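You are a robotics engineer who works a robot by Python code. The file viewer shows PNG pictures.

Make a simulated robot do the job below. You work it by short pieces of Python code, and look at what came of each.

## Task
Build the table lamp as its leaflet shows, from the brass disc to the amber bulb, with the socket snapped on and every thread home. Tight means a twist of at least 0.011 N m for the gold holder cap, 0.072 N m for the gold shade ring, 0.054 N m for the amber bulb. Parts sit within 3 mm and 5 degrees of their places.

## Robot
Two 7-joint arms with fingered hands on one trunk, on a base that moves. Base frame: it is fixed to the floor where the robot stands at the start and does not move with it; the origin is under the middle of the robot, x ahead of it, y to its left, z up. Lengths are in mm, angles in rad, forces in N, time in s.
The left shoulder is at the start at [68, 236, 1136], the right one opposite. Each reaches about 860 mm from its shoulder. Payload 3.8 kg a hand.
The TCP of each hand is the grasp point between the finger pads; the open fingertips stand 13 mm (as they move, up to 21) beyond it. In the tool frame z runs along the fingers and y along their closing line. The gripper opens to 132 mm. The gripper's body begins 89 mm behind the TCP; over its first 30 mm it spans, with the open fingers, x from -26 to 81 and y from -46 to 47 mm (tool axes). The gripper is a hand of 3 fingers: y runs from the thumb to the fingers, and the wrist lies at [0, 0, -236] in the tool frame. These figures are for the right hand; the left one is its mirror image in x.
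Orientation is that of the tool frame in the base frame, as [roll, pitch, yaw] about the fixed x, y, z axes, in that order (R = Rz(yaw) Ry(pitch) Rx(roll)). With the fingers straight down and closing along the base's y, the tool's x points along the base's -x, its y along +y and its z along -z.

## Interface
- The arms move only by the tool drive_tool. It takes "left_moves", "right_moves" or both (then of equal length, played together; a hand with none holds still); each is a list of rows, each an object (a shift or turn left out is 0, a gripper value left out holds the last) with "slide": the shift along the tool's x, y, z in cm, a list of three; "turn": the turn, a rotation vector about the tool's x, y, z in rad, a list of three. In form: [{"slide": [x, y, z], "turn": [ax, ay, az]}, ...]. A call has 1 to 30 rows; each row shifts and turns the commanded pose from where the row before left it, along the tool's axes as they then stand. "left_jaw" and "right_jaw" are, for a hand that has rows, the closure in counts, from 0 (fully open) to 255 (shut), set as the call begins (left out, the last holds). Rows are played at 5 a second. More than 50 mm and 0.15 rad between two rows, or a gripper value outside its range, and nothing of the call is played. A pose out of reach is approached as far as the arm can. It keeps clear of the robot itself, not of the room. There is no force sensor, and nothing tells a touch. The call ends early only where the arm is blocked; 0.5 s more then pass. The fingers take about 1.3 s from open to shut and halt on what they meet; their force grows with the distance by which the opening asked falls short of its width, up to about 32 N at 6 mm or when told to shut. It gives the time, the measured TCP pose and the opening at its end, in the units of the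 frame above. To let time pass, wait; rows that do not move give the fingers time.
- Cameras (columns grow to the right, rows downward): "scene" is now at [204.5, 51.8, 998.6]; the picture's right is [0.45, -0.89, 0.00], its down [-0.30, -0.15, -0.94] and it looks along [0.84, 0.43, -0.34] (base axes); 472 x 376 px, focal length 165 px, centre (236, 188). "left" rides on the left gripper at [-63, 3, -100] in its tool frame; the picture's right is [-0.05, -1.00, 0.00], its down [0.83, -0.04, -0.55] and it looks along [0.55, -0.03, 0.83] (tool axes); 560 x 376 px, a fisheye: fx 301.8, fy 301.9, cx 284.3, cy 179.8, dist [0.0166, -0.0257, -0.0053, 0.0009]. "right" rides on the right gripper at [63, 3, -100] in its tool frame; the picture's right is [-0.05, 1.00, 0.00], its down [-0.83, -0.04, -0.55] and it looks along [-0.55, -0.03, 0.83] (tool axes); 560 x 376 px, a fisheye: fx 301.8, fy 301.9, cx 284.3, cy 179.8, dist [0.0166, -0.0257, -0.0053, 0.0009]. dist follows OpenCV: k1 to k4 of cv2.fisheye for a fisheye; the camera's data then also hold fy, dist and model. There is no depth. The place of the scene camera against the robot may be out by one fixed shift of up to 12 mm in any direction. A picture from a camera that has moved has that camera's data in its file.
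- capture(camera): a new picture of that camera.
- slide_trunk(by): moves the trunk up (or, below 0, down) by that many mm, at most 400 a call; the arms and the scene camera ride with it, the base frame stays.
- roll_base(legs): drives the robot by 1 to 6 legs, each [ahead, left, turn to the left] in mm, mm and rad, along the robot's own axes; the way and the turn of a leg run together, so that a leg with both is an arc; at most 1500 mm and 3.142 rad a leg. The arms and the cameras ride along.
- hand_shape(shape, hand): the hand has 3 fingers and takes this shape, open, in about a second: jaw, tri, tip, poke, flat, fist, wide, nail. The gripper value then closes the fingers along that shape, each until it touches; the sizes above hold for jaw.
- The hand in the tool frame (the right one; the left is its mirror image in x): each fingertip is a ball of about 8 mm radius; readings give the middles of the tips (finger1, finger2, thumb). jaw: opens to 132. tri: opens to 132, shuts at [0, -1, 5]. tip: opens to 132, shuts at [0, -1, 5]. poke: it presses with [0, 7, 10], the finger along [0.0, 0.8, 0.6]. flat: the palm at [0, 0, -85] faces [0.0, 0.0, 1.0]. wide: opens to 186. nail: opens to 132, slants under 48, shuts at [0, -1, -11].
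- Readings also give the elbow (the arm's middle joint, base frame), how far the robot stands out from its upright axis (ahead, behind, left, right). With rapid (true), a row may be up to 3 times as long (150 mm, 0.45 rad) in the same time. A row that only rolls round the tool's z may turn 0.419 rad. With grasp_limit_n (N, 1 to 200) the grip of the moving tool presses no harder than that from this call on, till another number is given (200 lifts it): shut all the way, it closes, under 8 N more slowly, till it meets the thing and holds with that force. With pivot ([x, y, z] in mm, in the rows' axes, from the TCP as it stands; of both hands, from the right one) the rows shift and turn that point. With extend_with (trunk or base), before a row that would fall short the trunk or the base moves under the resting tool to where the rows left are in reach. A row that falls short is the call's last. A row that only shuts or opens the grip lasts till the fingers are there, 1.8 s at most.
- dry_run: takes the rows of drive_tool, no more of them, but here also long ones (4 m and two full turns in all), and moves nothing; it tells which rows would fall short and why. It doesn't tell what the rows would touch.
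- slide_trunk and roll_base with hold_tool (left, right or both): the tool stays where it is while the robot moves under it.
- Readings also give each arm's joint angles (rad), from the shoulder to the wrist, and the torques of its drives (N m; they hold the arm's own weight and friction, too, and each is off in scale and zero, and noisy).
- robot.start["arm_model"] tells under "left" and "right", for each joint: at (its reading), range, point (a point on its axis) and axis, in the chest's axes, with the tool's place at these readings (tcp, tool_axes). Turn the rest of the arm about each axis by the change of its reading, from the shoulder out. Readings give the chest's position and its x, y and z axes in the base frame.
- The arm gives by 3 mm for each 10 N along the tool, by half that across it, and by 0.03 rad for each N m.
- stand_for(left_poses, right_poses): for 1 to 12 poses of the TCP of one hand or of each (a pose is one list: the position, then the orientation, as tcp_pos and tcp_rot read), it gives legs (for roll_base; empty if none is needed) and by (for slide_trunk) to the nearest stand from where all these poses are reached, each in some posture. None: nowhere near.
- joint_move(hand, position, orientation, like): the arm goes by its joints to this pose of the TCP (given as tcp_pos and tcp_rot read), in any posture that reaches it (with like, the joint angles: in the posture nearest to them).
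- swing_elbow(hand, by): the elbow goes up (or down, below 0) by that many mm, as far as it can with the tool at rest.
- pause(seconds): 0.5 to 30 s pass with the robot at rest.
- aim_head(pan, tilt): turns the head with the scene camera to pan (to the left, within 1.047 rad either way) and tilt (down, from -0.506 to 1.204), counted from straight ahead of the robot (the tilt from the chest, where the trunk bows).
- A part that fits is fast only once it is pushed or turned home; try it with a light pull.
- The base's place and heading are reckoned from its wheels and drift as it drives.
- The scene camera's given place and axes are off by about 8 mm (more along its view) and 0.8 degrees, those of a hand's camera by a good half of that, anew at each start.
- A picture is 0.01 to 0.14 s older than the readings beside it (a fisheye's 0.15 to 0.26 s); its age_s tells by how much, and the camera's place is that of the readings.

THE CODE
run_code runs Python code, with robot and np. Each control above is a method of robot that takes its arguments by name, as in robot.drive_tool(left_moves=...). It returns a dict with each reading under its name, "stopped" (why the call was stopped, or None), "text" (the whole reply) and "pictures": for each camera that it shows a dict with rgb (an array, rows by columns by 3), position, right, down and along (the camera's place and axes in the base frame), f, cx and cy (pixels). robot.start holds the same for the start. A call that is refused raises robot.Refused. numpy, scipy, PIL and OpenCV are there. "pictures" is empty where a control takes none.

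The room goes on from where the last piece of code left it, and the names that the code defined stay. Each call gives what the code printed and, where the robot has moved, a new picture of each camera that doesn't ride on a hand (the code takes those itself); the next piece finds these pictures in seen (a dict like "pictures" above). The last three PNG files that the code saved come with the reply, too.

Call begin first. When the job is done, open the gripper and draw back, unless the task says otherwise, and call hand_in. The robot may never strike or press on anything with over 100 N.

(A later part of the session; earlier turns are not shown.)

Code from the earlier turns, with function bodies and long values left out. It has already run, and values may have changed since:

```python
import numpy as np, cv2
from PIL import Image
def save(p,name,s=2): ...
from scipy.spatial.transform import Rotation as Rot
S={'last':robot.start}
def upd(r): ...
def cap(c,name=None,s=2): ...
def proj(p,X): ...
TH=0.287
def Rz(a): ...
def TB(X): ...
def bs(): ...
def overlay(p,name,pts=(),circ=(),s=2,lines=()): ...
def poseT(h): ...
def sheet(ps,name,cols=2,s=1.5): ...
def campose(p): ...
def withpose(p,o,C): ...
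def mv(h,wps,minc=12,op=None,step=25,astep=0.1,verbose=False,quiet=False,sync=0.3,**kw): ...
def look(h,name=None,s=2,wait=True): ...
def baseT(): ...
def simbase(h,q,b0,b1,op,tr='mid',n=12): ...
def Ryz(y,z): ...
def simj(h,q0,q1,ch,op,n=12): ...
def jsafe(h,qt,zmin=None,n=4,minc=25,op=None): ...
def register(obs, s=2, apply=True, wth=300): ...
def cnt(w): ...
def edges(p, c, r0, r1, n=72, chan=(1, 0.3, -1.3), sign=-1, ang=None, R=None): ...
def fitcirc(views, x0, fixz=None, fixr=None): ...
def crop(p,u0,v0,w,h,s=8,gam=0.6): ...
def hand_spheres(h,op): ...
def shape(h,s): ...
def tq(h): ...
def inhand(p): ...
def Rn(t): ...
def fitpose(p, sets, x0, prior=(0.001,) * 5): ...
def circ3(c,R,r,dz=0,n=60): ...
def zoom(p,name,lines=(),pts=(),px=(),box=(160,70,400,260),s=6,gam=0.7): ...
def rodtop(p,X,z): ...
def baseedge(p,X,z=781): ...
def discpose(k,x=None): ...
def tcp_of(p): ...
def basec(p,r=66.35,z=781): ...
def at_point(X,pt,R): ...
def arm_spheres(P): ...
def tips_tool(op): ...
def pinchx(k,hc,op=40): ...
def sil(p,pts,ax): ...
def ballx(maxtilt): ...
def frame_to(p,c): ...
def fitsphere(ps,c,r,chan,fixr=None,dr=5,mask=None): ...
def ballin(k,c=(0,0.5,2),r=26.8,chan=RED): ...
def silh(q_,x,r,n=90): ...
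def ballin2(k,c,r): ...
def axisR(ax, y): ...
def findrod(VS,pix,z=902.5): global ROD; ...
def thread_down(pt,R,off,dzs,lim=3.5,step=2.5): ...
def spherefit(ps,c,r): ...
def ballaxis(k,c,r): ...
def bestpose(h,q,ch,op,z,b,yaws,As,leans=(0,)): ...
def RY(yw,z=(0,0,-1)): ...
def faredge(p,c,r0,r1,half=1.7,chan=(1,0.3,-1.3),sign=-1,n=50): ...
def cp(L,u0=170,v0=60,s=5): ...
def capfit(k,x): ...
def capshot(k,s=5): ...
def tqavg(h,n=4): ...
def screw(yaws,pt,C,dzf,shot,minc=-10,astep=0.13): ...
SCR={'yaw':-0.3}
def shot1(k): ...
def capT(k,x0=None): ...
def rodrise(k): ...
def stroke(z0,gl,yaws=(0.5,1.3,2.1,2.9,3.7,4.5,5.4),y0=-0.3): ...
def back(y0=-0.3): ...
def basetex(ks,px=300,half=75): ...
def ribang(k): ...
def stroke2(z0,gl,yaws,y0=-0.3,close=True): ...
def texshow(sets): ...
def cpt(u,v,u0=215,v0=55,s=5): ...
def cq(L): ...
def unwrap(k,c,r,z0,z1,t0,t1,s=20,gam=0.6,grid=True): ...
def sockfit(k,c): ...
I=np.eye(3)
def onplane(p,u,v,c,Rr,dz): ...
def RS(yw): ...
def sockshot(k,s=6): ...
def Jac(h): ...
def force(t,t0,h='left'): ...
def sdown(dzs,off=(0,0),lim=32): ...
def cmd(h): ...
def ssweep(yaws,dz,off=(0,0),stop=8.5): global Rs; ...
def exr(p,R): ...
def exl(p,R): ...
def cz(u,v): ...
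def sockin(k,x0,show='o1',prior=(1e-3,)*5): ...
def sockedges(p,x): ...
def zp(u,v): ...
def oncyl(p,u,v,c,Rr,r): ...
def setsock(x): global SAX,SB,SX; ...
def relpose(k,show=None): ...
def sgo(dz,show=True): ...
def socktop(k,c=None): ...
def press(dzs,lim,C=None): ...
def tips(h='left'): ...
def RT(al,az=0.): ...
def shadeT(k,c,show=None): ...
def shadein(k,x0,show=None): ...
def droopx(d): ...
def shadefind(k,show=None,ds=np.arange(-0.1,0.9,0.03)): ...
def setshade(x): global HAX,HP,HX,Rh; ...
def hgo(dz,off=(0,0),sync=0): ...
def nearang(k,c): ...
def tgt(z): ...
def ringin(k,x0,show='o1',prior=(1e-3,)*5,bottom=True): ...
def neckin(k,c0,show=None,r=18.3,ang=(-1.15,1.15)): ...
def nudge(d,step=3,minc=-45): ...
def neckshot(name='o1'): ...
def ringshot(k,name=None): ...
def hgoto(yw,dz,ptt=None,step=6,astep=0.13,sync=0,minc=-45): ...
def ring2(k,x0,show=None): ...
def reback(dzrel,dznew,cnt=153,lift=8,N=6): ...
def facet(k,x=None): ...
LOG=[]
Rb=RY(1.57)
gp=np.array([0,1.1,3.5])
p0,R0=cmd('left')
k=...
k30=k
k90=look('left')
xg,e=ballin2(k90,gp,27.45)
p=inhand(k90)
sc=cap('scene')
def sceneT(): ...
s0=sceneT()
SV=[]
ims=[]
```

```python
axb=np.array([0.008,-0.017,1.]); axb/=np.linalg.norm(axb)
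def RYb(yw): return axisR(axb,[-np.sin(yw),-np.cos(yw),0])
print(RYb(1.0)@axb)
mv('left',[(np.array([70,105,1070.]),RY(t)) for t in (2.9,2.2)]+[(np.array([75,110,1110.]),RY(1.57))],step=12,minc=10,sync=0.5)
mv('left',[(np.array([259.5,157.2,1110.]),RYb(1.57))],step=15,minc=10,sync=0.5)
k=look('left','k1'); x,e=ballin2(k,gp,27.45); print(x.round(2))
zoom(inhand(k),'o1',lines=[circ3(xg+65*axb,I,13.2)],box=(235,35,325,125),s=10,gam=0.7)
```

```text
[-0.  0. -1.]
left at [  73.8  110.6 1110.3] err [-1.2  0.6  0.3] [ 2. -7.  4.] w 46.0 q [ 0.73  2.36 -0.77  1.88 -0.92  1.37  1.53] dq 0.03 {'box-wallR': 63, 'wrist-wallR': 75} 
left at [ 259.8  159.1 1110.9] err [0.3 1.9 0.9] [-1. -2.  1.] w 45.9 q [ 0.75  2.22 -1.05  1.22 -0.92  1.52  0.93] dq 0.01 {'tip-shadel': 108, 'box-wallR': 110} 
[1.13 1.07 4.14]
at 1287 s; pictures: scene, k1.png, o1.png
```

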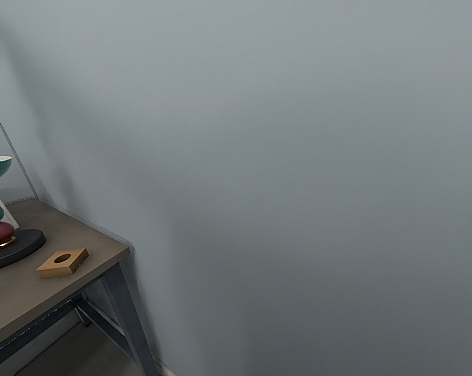

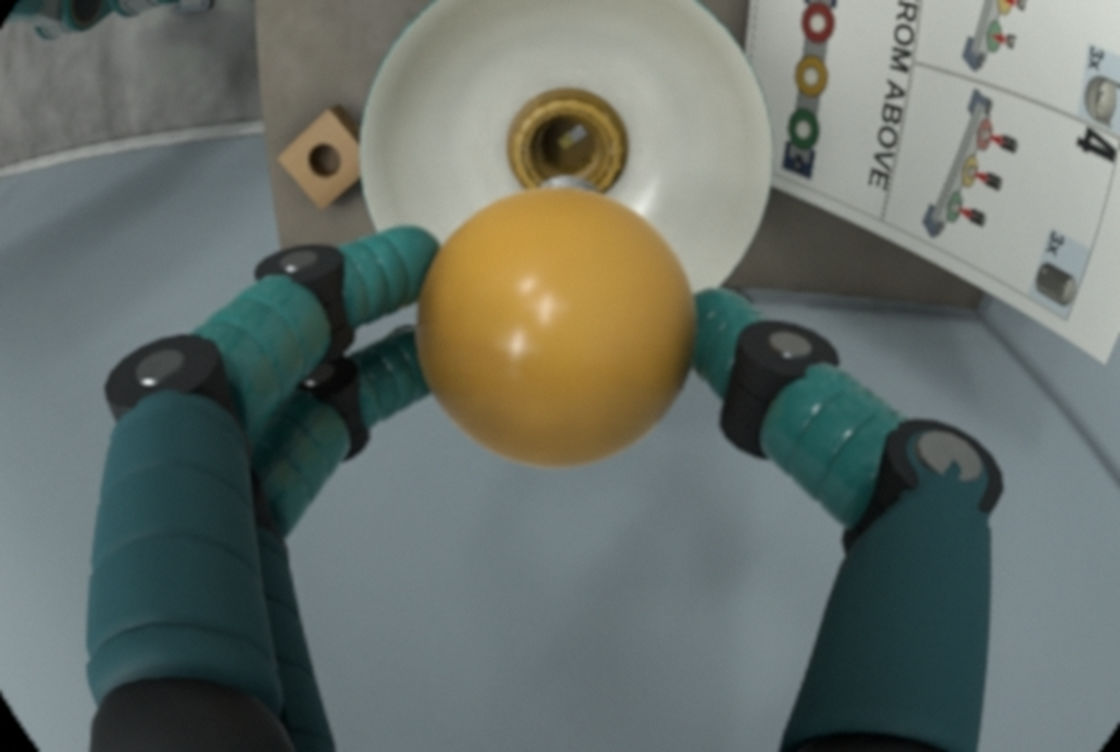

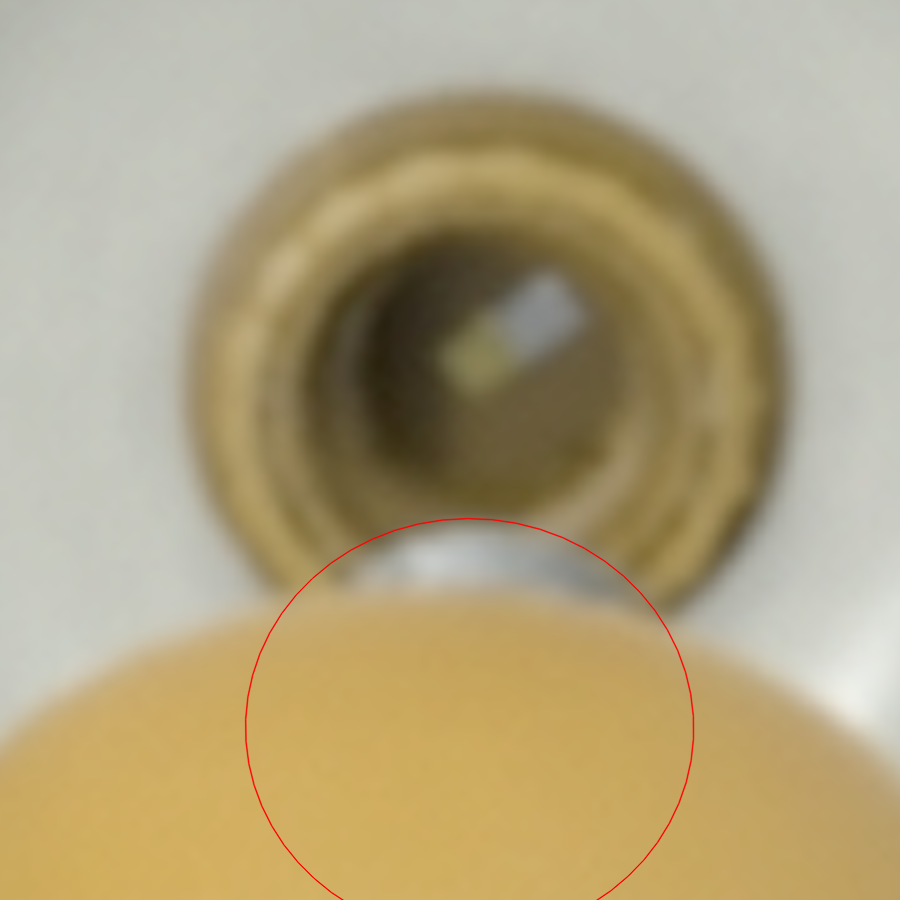

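```python
xg=x.copy(); axb=np.array([0.014,-0.018,1.]); axb/=np.linalg.norm(axb)
ptb=xg+66*axb     # centre of the thread's lower end, tool frame
C=np.array([259.4,157.4,955.3])
mv('left',[(at_point(C+[0,0,60],ptb,RYb(t)),RYb(t)) for t in (0.9,0.3,-0.3)],step=10,minc=10,sync=0.5)
Rs_=RYb(-0.3)
mv('left',[(at_point(C+[0,0,20],ptb,Rs_),Rs_)],step=8,minc=10,sync=0.5)
def flangefit(k,zf=946.3):
    x=np.r_[C[0],C[1],zf,0,0]; P,Rm=tcp_of(k); a0=np.arctan2(-Rm[1,0],-Rm[0,0])
    for it in range(4):
        e=edges(k,x[:3],27.3-(3 if it<1 else 1.5),27.3+(3 if it<1 else 1.5),n=50,chan=(0,0,1),sign=1,ang=(a0-1.0,a0+1.0))
        x,res=fitpose(k,[(e,27.3,0)],x,prior=(1e-3,1e-3,300,300,300))
    return x[:3],res,e
def bulbshot(name='o1'):
    k=look('left'); P,Rm=tcp_of(k); xf,res,e=flangefit(k); g,_=ballin2(k,xg,27.45)
    b=P+Rm@ptb; print('TCP',poseT('left')[0].round(1),'cmd',cmd('left')[0].round(1),'axis',xf.round(1),res,'thread end',b.round(1),'off',(xf-b)[:2].round(2),'globe',g.round(2),'w',S['last']['left_grip_width'])
    if name: zoom(k,name,lines=[circ3(b,I,13.2),circ3(xf,I,27.3),circ3([xf[0],xf[1],955.3],I,16.55)],box=(220,45,340,135),s=8,gam=0.7)
    return k,xf-b
k,off=bulbshot(); save(k,'k1.png',2)
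```

```text
left at [ 258.   158.  1086.8] err [-0.1 -0.2  1.4] [1. 4. 1.] w 45.9 q [ 0.49  2.28 -1.02  1.28 -0.72  1.33  2.72] dq 0.02 {'tip-shadel': 84, 'fin-wallR': 92} 
left at [ 258.6  157.7 1044.9] err [ 0.5 -0.5 -0.5] [3. 4. 1.] w 45.9 q [ 0.47  2.24 -1.08  1.33 -0.71  1.22  2.73] dq 0.01 {'tip-shadel': 42, 'fin-shadel': 51} 
TCP [ 258.4  158.  1044.9] cmd [ 258.3  157.9 1045.2] axis [259.6 156.5 946.3] 0.1 thread end [259.8 157.4 974.7] off [-0.13 -0.95] globe [0.61 0.97 3.43] w 45.9
at 1293 s; pictures: scene, o1.png, k1.png
```

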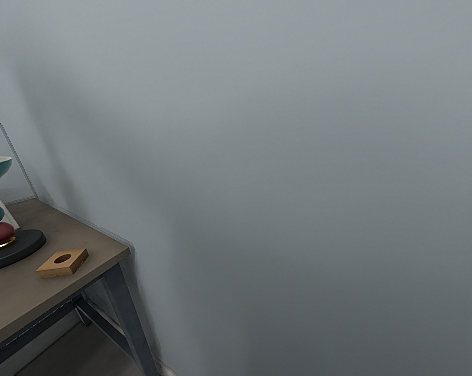

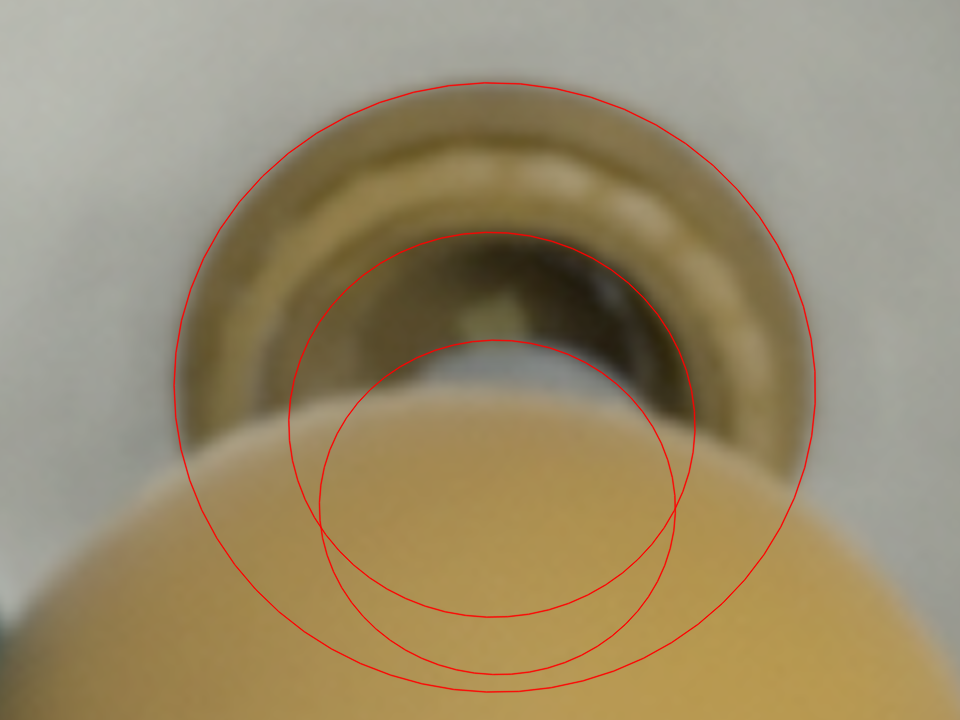

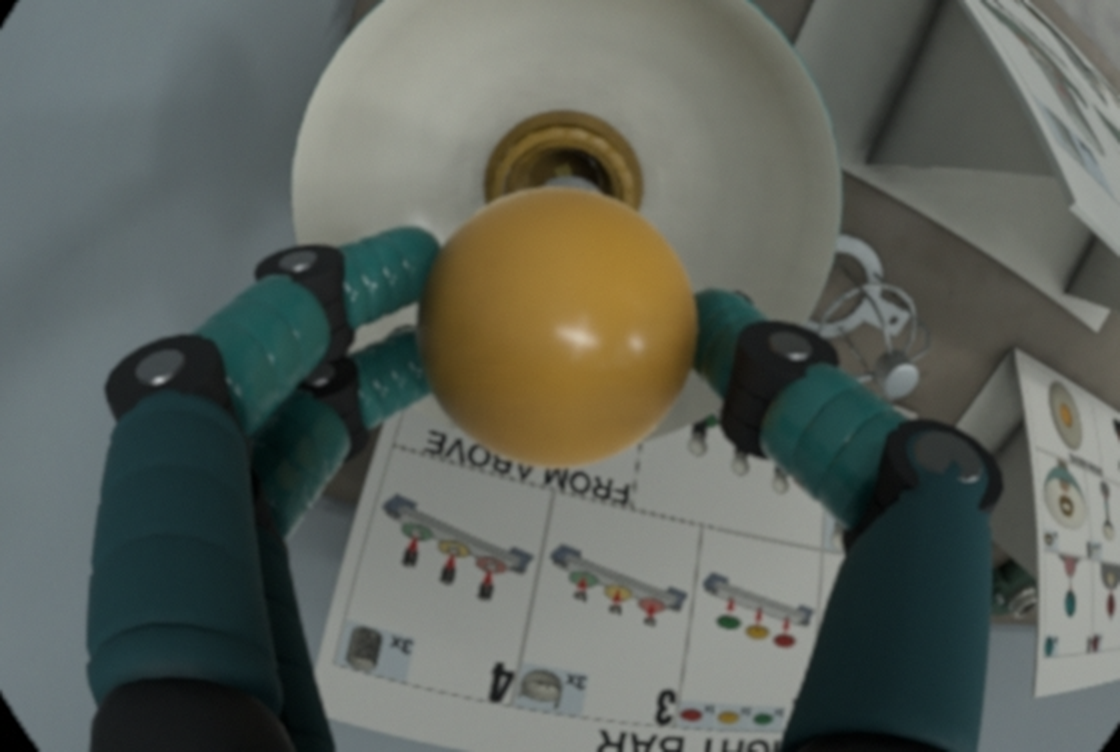

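```python
ptb=ptb+[0,-0.6,0]; axb=(ptb-xg)/np.linalg.norm(ptb-xg); Rs_=RYb(-0.3)
C=np.array([259.4,156.9,955.3])
mv('left',[(at_point(C+[0,0,8],ptb,Rs_),Rs_)],step=4,minc=10,sync=0.4)
k,off=bulbshot('o1')
TQ0=tqavg('left',4)[0]
mv('left',[(at_point(C+[0,0,0],ptb,Rs_),Rs_)],step=3,minc=10,sync=0)
k,off=bulbshot('o2'); print(force(tqavg('left',3)[0],TQ0).round(2))
```

```text
left at [ 257.5  155.9 1034.3] err [-0.5 -1.8  0.9] [-6. -2.  1.] w 45.9 q [ 0.48  2.25 -1.1   1.37 -0.7   1.16  2.72] dq 0.01 {'tip-shadel': 30, 'fin-shadel': 39} 
TCP [ 257.7  156.  1034.2] cmd [ 257.8  157.  1033.8] axis [259.5 156.9 946.3] 0.1 thread end [259.2 156.2 963.7] off [0.31 0.68] globe [1.32 0.89 3.53] w 45.9
left at [ 257.8  157.4 1024.5] err [-0.2 -0.3 -0.9] [-4. -1.  2.] w 45.9 q [ 0.47  2.24 -1.11  1.38 -0.7   1.14  2.73] dq 0.01 {'tip-shadel': 21, 'fin-shadel': 30} 
TCP [ 257.8  157.3 1024.5] cmd [ 258.   157.7 1025.4] axis [260.3 156.9 946.3] 0.09 thread end [259.8 156.6 954.6] off [0.58 0.29] globe [0.71 0.81 2.99] w 45.9
[ 0.13  0.06  0.54 -0.01 -0.01  0.01]
at 1299 s; pictures: scene, o1.png, o2.png
```

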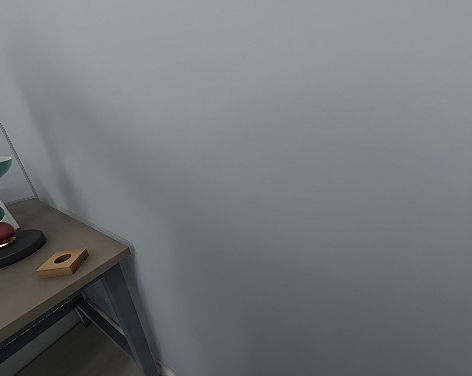

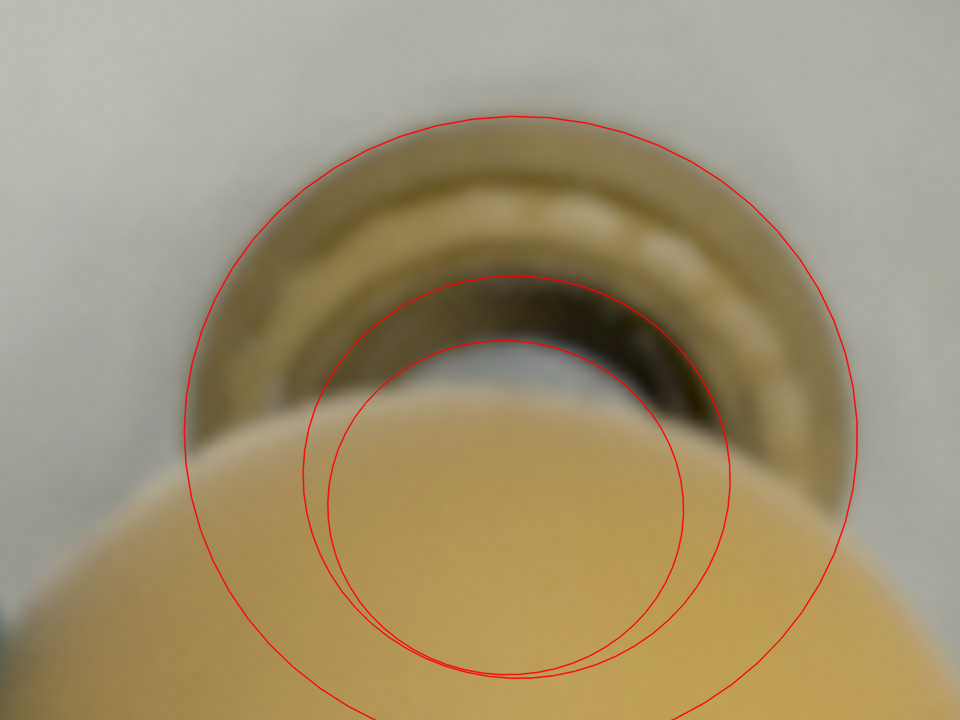

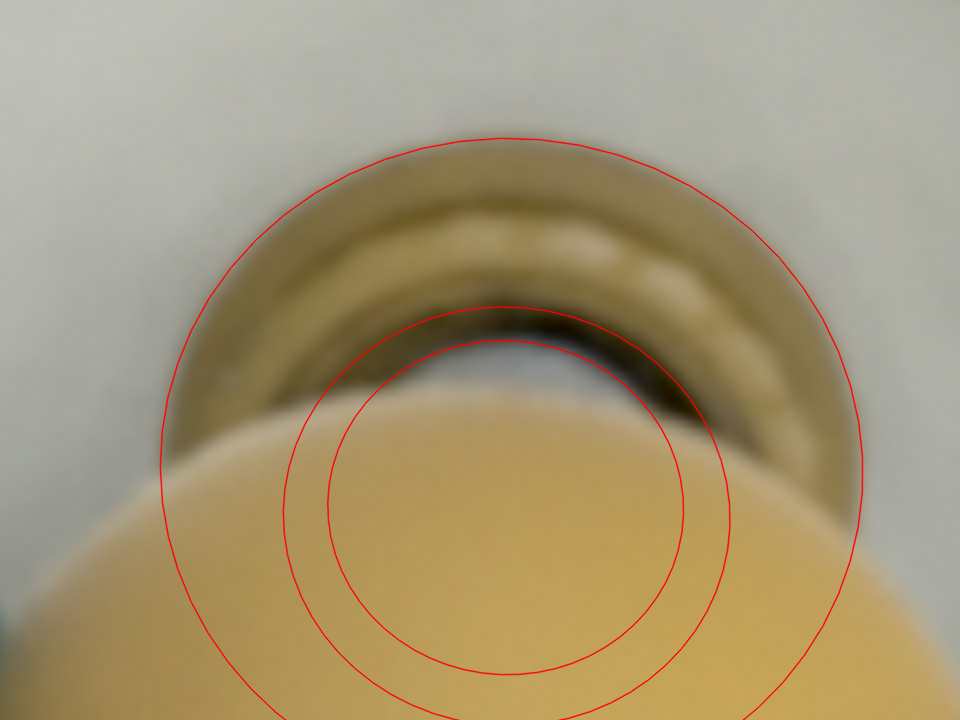

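```python
C=np.array([259.7,157.0,955.3])
ims=[]
for dz in (-3,-6,-9,-12,-15):
    mv('left',[(at_point(C+[0,0,dz],ptb,Rs_),Rs_)],step=2,minc=-5,sync=0,quiet=True)
    k,off=bulbshot('tmp'); F=force(tqavg('left',3)[0],TQ0); print(dz,F.round(2)); ims.append(np.array(Image.open('tmp.png')))
    if F[2]<-2.0: break
sheet(ims,'o1',3,0.5)
```

```text
TCP [ 257.9  158.  1022.5] cmd [ 258.3  157.8 1022.4] axis [259.6 156.4 946.3] 0.06 thread end [260.  156.4 952.7] off [-0.37 -0.03] globe [0.64 0.83 3.02] w 45.9
-3 [ 0.02 -0.01  0.92  0.02 -0.02 -0.03]
TCP [ 257.8  157.  1017. ] cmd [ 258.3  157.8 1019.4] axis [260.  156.1 946.3] 0.1 thread end [259.9 155.8 947. ] off [0.04 0.27] globe [0.55 0.83 2.89] w 45.9
-6 [-0.04  0.02  0.15  0.01 -0.02  0.03]
TCP [ 257.7  157.5 1016.2] cmd [ 258.3  157.8 1016.4] axis [259.  157.5 946.3] 0.1 thread end [259.2 157.  945.9] off [-0.22  0.41] globe [0.72 0.89 2.66] w 45.9
-9 [-2.05 -0.17 -0.65  0.   -0.   -0.02]
TCP [ 258.4  157.2 1015.1] cmd [ 258.3  157.8 1013.4] axis [260.2 157.1 946.3] 0.1 thread end [260.5 156.2 944.8] off [-0.32  0.93] globe [0.79 0.61 1.55] w 45.9
-12 [-1.25  0.18 -4.27  0.01 -0.   -0.08]
at 1310 s; pictures: scene, tmp.png, o1.png
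```

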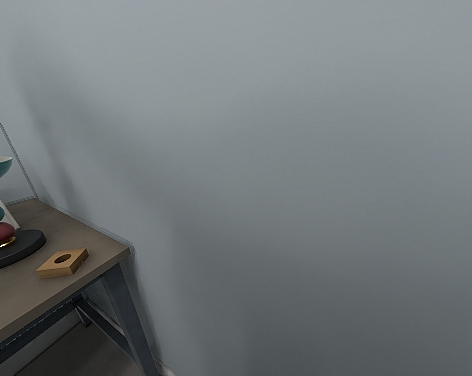

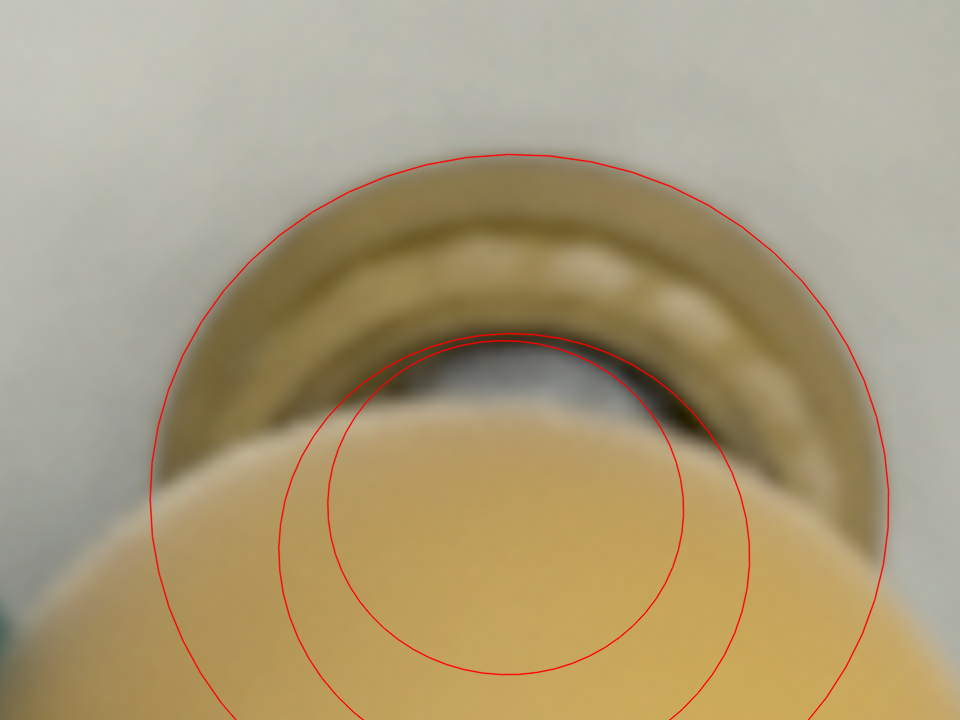

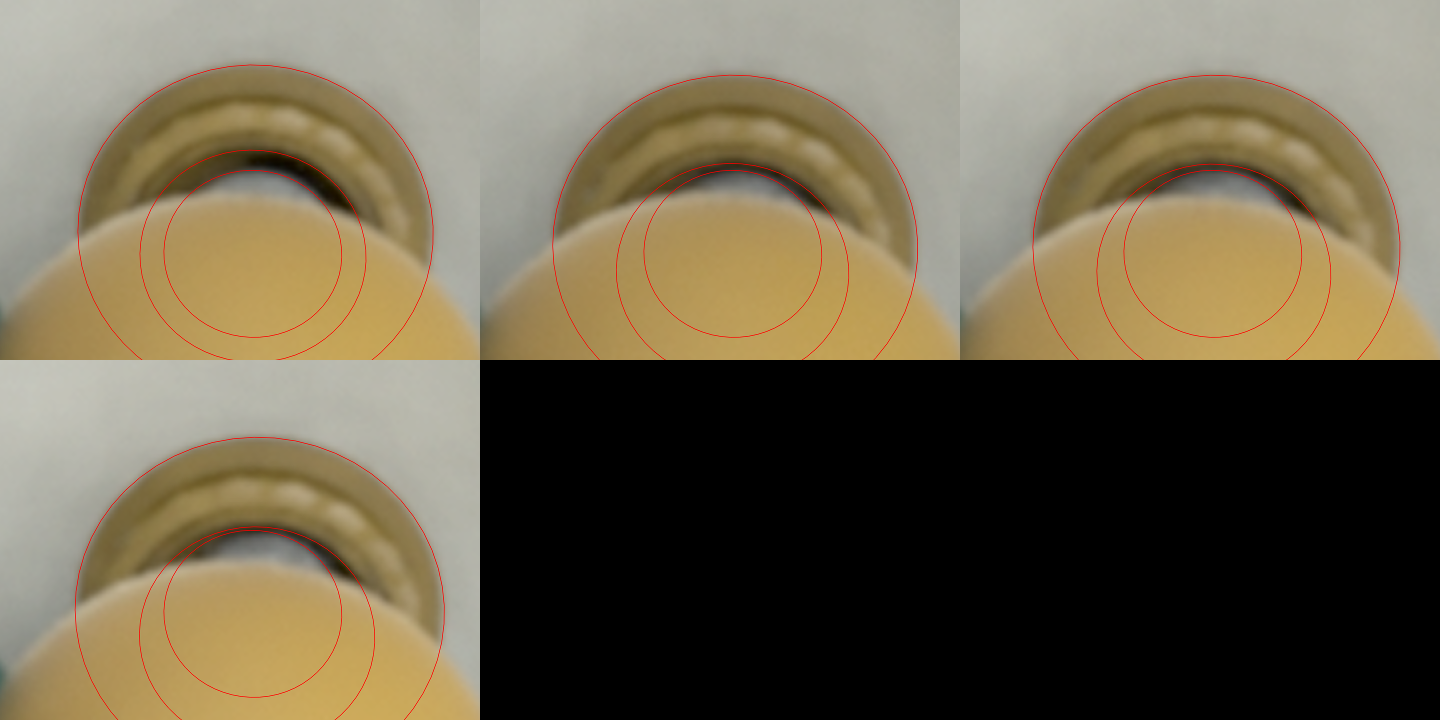

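```python
def bscrew(yaws,dzf,Rf,ptt,astep=0.13,navg=0):
    ims=[]
    for yw in yaws:
        R=Rf(yw); y0=SCR['yaw']; n=max(1,int(np.ceil(abs(yw-y0)/astep)))
        wps=[(at_point(C+[0,0,dzf(t)],ptt,Rf(t)),Rf(t)) for t in np.linspace(y0,yw,n+1)[1:]]
        mv('left',wps,step=10,astep=astep+0.01,minc=-10,sync=0,quiet=True); SCR['yaw']=yw
        k=look('left'); P,Rm=poseT('left'); er=1000*Rot.from_matrix(Rm@R.T).as_rotvec(); g,_=ballin2(k,xg,27.45); t=tq('left')
        if navg: t=tqavg('left',navg)[0]
        print(round(yw,2),'err',(P-cmd('left')[0]).round(1),'rot',er.round(),'globe',g.round(1),(P+Rm@g).round(1),'F',force(t,TQ0)[:3].round(1),'t7',t[6].round(3),'w',S['last']['left_grip_width'])
        LOG.append((yw,k)); ims.append(np.clip(255*(k['rgb']/255.)**0.7,0,255).astype(np.uint8)[50:245,180:380])
    return ims
SCR['yaw']=-0.3; LOG=[]
ims=bscrew([0.3,1.1,1.9,2.7,3.5],lambda t:-11.5-(t+0.3)/(2*np.pi)*3.0,RYb,ptb)
sheet(ims,'o1',3,2.5)
```

```text
0.3 err [ 0.3 -0.1  1.5] rot [-6. -3. -4.] globe [0.8 0.7 2.3] [ 259.9  157.4 1012.8] F [ 0.5  0.2 -3.7] t7 -0.09 w 45.9
1.1 err [-1.  -2.4  0.5] rot [ 2.  0. -5.] globe [0.7 0.7 2. ] [ 258.9  155.2 1011.8] F [ 0.6 -0.  -4.8] t7 -0.02 w 45.9
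1.9 err [-0.6 -0.3  1.2] rot [-1.  4. -7.] globe [1.  0.7 2. ] [ 259.6  156.6 1012.1] F [ 1.5  1.7 -3.1] t7 -0.04 w 45.9
2.7 err [-0.8  0.1  0.3] rot [ 3.  2. -4.] globe [0.8 0.7 1.9] [ 259.3  156.9 1011. ] F [ 0.9 -1.4 -5. ] t7 -0.01 w 45.9
3.5 err [-0.   0.4  1.1] rot [ 7. -2. -2.] globe [0.9 0.6 1.3] [ 259.7  156.9 1011.9] F [ 1.4 -2.2 -2.3] t7 -0.01 w 45.7
at 1321 s; pictures: scene, o1.png
```

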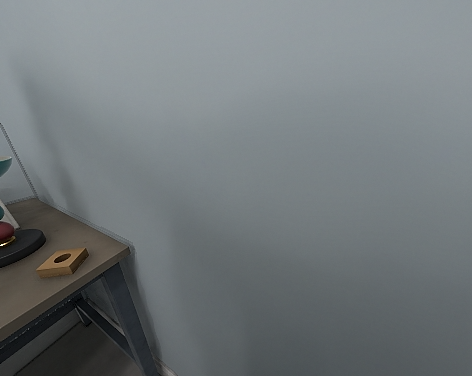

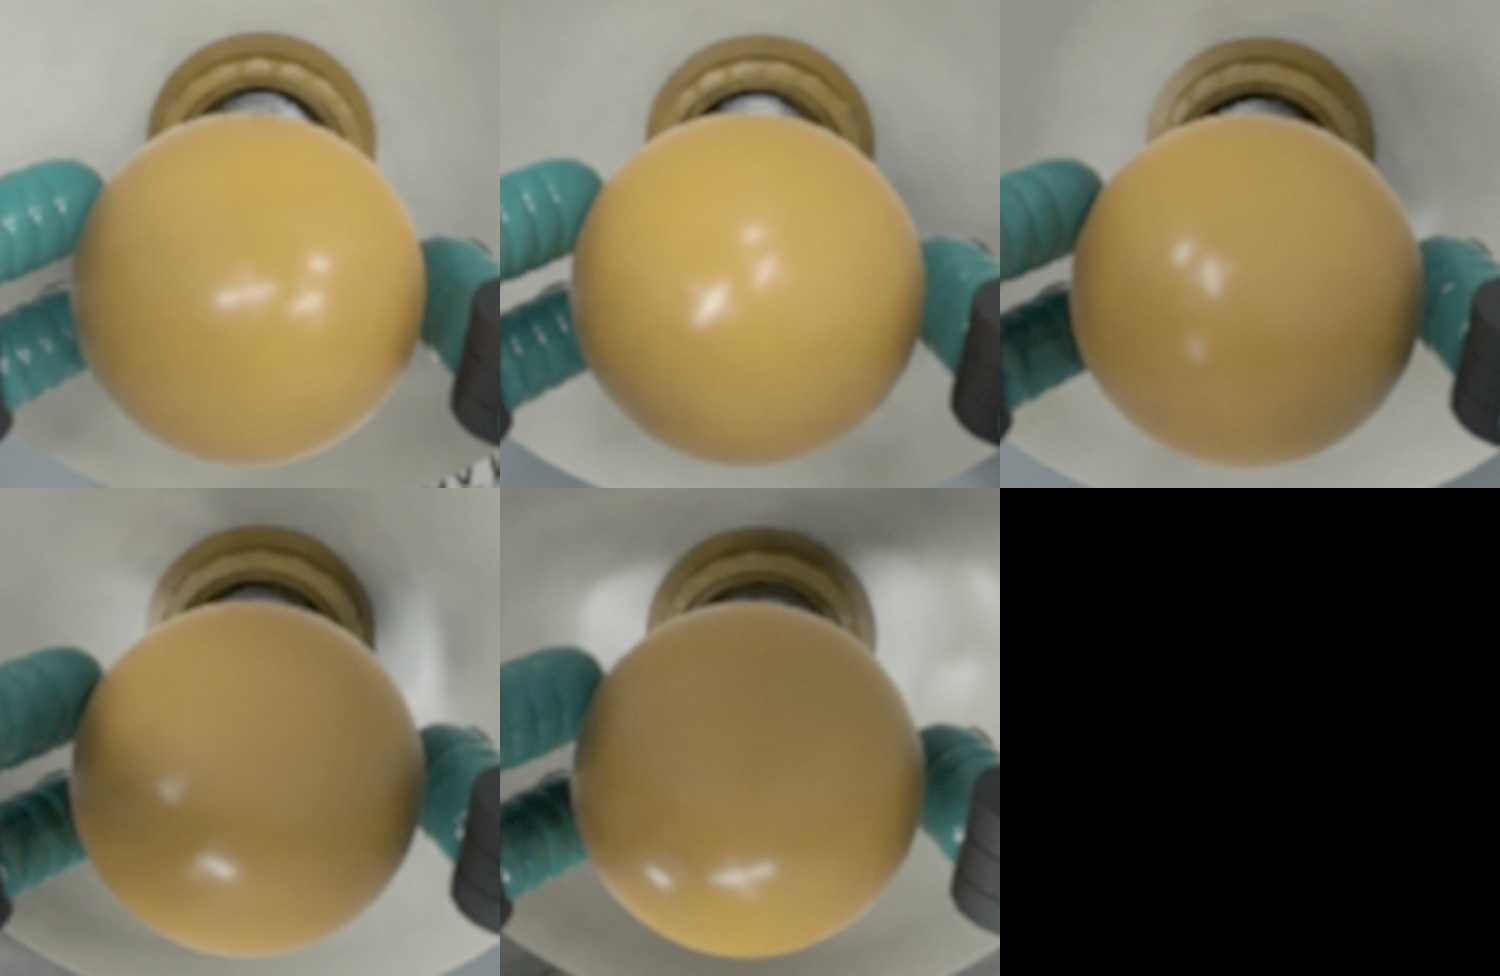

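```python
ims=bscrew([4.1,4.75,5.4],lambda t:-11.5-(t+0.3)/(2*np.pi)*3.0,RYb,ptb)
sheet(ims,'o1',3,2.5)
```

```text
4.1 err [-0.1  0.4  1.5] rot [ 3. -5. -2.] globe [0.7 0.4 1.3] [ 259.2  156.6 1012. ] F [-0.1 -0.8 -3.6] t7 0.03 w 45.7
4.75 err [-0.3  0.1  0.6] rot [ 5. -3. -7.] globe [0.4 0.6 1.3] [ 258.8  156.5 1010.8] F [-1.6  1.2 -4.9] t7 0.02 w 45.7
5.4 err [ 0.2 -0.3  2.4] rot [-2. -1. -2.] globe [0.5 0.7 1.2] [ 259.1  156.5 1012.4] F [-1.9  0.3 -6. ] t7 -0.08 w 45.6
at 1327 s; pictures: scene, o1.png
```

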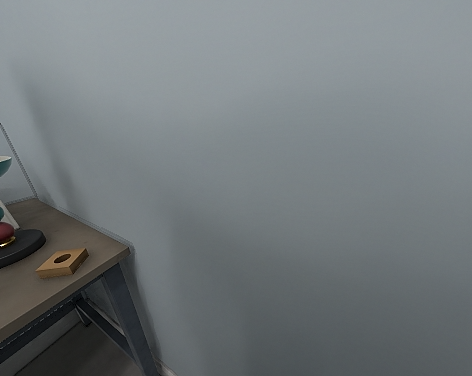

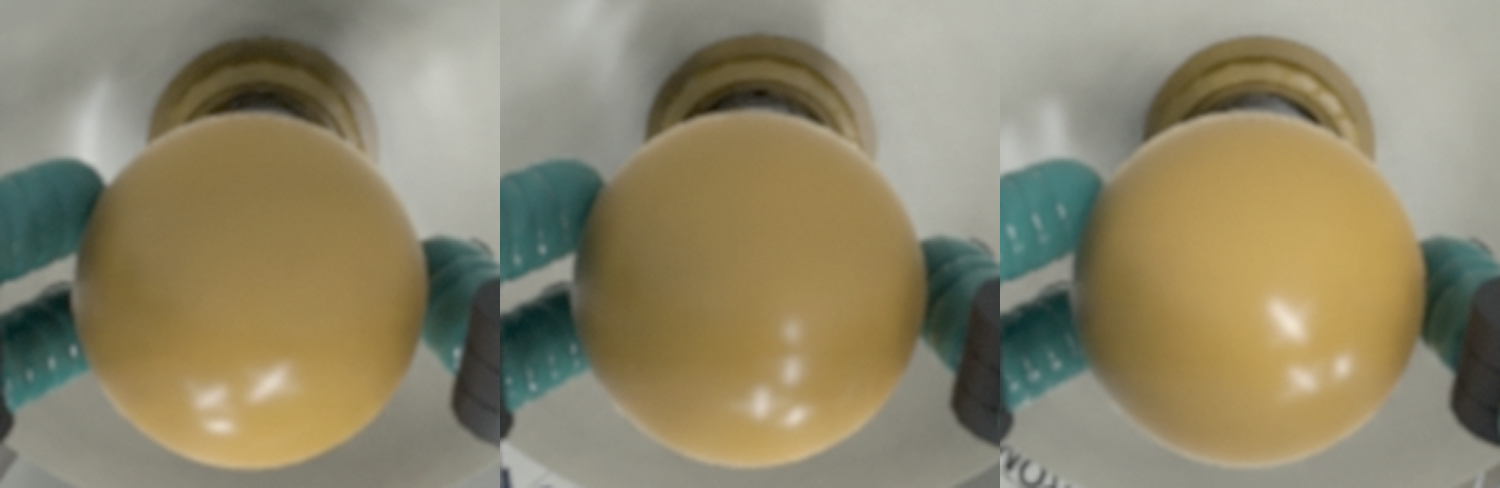

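```python
for dz in (-12,-9.5,-7.5):
    ims=bscrew([5.4],lambda t:dz,RYb,ptb,navg=3)
k=LOG[-1][1]; print(flangefit(k)[0]); sheet(ims,'o1',1,3)
```

```text
5.4 err [ 0.8  0.8 -0.3] rot [ 0. -1. -1.] globe [0.4 0.5 1.8] [ 259.6  157.7 1011.3] F [-0.  -0.9 -0.7] t7 -0.04 w 45.6
5.4 err [0.7 1.1 0.1] rot [-2.  1.  0.] globe [0.5 0.5 1.9] [ 259.6  158.  1014.1] F [-0.9 -1.7 -3.1] t7 -0.01 w 45.7
5.4 err [0.8 1.4 0.8] rot [-2.  1.  0.] globe [0.5 0.5 1.9] [ 259.7  158.3 1016.8] F [-0.8 -1.7 -3.5] t7 -0.027 w 45.7
[260.276 159.633 946.3  ]
at 1334 s; pictures: scene, o1.png
```

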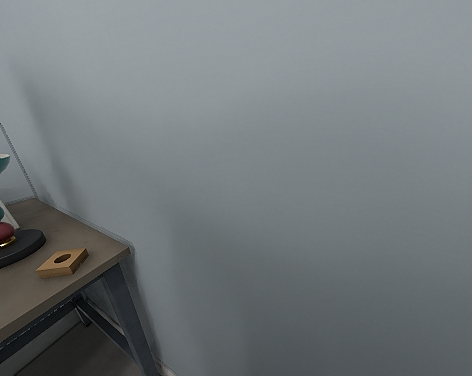

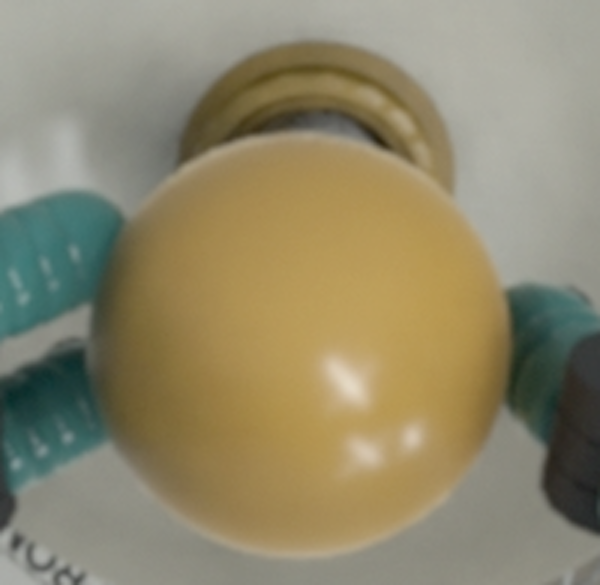

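```python
s1=sceneT(); print(s0['position'],s1['position'])
def scrop(s): return cv2.resize(np.clip(255*(s['rgb'][130:290,0:60]/255.)**0.7,0,255).astype(np.uint8),None,fx=7,fy=7,interpolation=cv2.INTER_CUBIC)
Image.fromarray(np.hstack([scrop(SV[0][1]),scrop(s0),scrop(s1)])).save('o1.png')
sheet([LOG[-4][1],LOG[-3][1],LOG[-2][1],LOG[-1][1]],'o2',2,1.5)
for yw,kk in LOG: print(yw,tcp_of(kk)[0].round(1),flangefit(kk)[0].round(1))
```

```text
[-404.165  176.988 1067.2  ] [-403.978  176.916 1069.3  ]
0.3 [ 258.6  158.  1014.8] [259.1 157.2 946.3]
1.1 [ 259.3  157.1 1014. ] [258.9 156.1 946.3]
1.9 [ 260.7  157.3 1013.9] [259.4 156.3 946.3]
2.7 [ 260.6  156.5 1013.4] [259.  156.7 946.3]
3.5 [ 259.7  156.5 1012.9] [258.5 157.8 946.3]
4.1 [ 259.   156.8 1013.7] [258.5 157.8 946.3]
4.75 [ 258.7  157.4 1012.6] [259.3 157.9 946.3]
5.4 [ 258.4  157.6 1013.1] [259.6 157.6 946.3]
5.4 [ 259.   158.2 1014. ] [259.9 158.6 946.3]
5.4 [ 259.2  158.5 1016.6] [259.7 159.3 946.3]
5.4 [ 259.6  158.6 1018.8] [260.3 159.6 946.3]
at 1334 s; pictures: o1.png, o2.png
```

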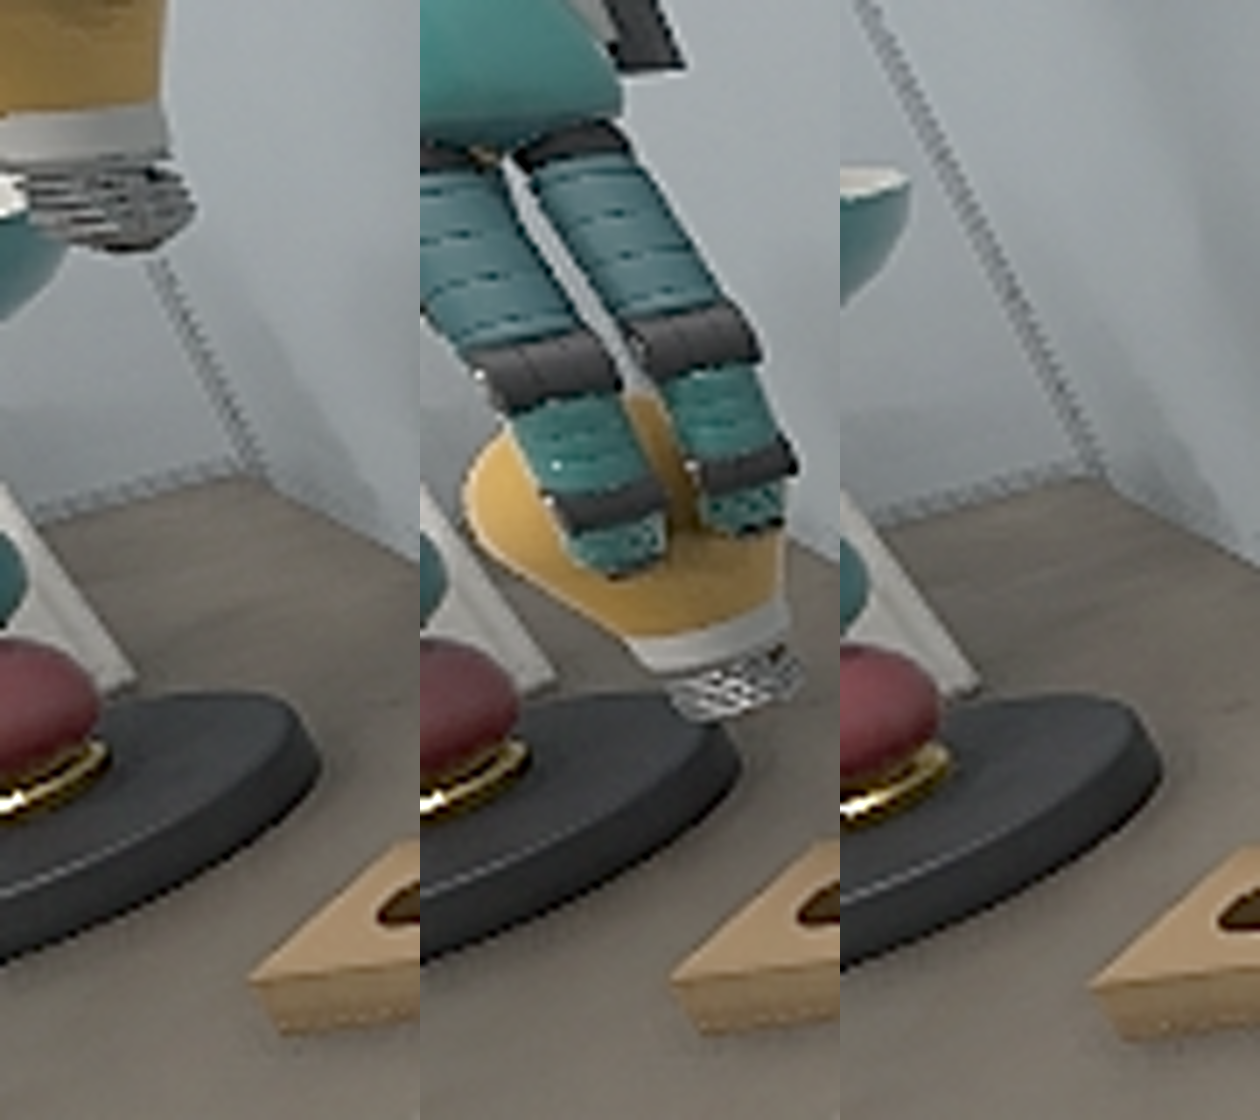

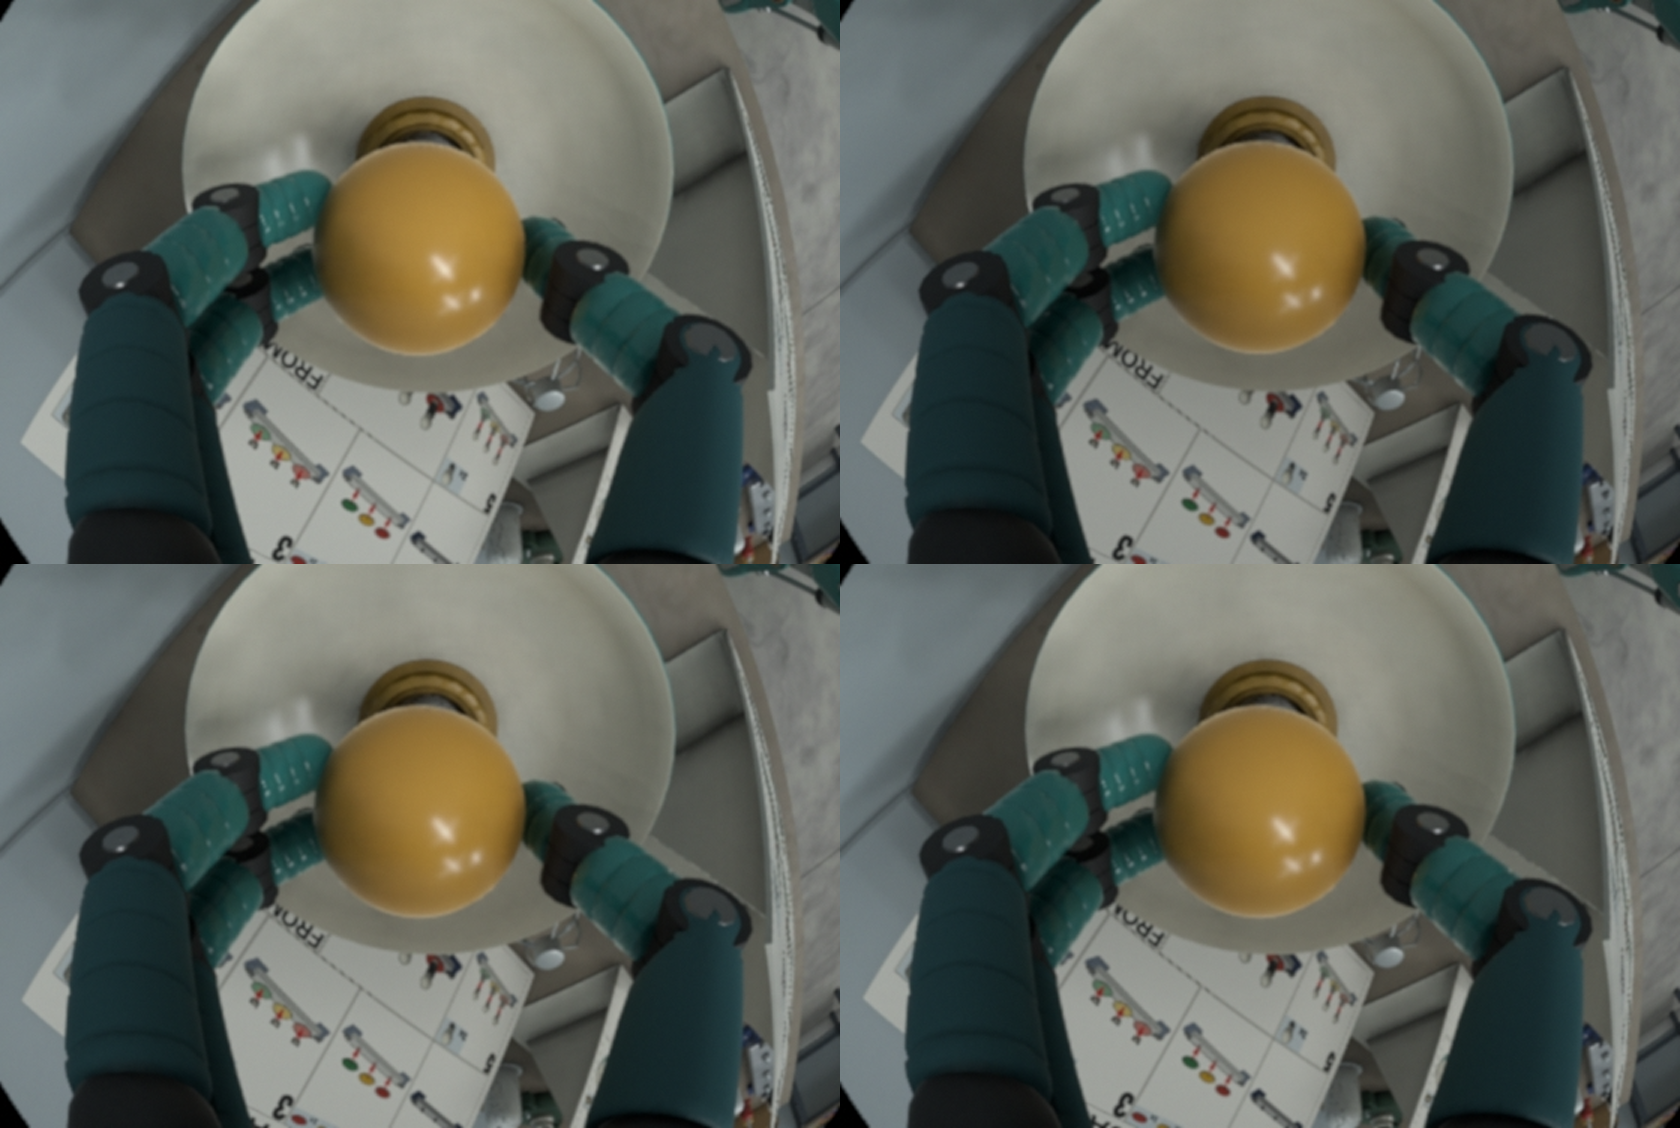

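```python
r=upd(robot.aim_head(pan=0.6,tilt=0.15)); print(r['stopped'],r['head pan, tilt'],[l for l in r['text'].split('\n') if 'short' in l])
sl=sceneT(); print(proj(sl,[[259,158,z] for z in (800,860,900,945,990)]))
def colcrop(s,z=900,hh=45,sc=10):
    u,v=proj(s,[[259,158,z]])[0].round().astype(int); u0=max(0,u-40)
    return cv2.resize(np.clip(255*(s['rgb'][v-hh:v+hh,u0:u0+90]/255.)**0.65,0,255).astype(np.uint8),None,fx=sc,fy=sc,interpolation=cv2.INTER_CUBIC)
Image.fromarray(colcrop(sl)).save('o1.png')
```

```text
None [0.6, 0.152] []
[[ 22.504 282.808]
 [ 17.709 260.749]
 [ 14.39  245.484]
 [ 10.534 227.746]
 [  6.541 209.38 ]]
at 1336 s; pictures: scene, o1.png
```

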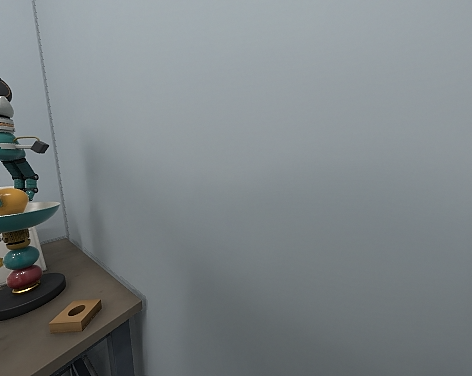

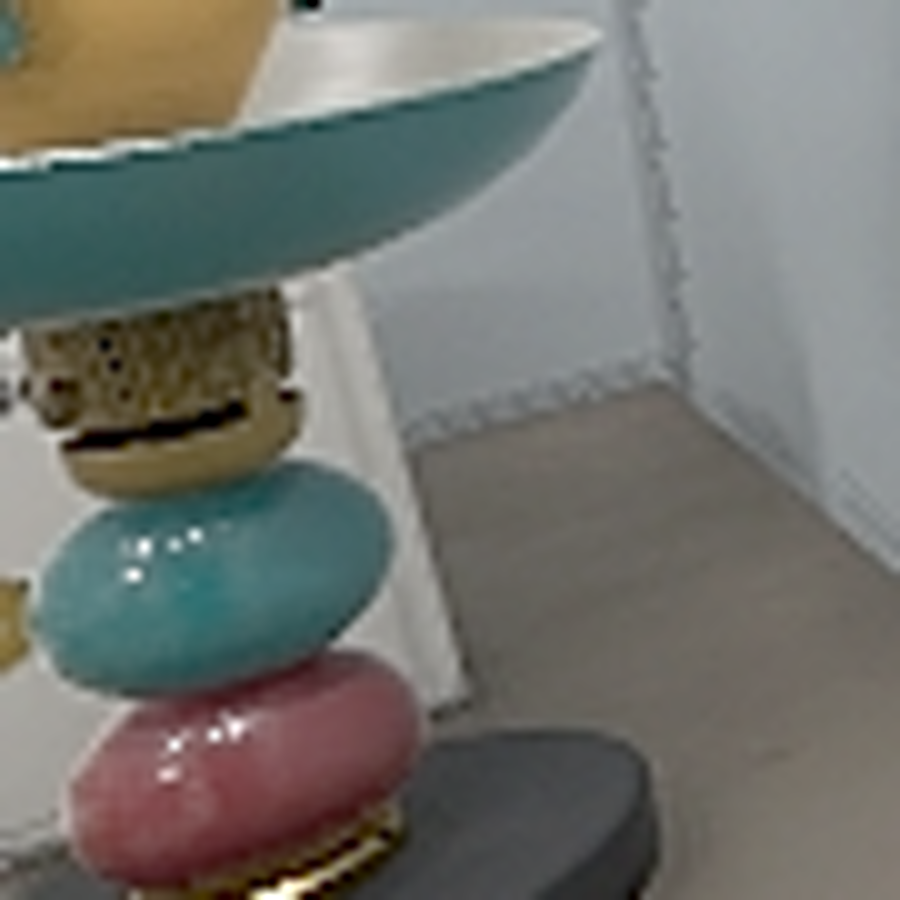

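```python
ims=[colcrop(sl,hh=30,sc=8)[:,:400]]
for dz in (-10,-12,-14.2):
    bscrew([5.4],lambda t:dz,RYb,ptb,navg=2); print(flangefit(LOG[-1][1])[0].round(1)); s_=sceneT(); ims.append(colcrop(s_,hh=30,sc=8)[:,:400])
Image.fromarray(np.hstack(ims)).save('o1.png')
```

```text
5.4 err [ 0.5  0.7 -0.4] rot [-2.  1.  0.] globe [0.5 0.5 1.9] [ 259.3  157.7 1013.1] F [-0.8 -1.6 -3.2] t7 0.005 w 45.7
[259.9 159.1 946.3]
5.4 err [ 1.   2.1 -0.2] rot [-2.  1.  0.] globe [0.5 0.6 1.9] [ 259.9  159.  1011.3] F [-1.  -1.5 -2.9] t7 -0.065 w 45.7
[259.8 159.2 946.3]
5.4 err [-0.4  0.9  1.2] rot [-1. -1. -2.] globe [0.3 0.7 1.7] [ 258.4  157.5 1010.8] F [-1.1  1.2 -4.6] t7 -0.03 w 45.6
[258.8 157.4 946.3]
at 1342 s; pictures: scene, o1.png
```

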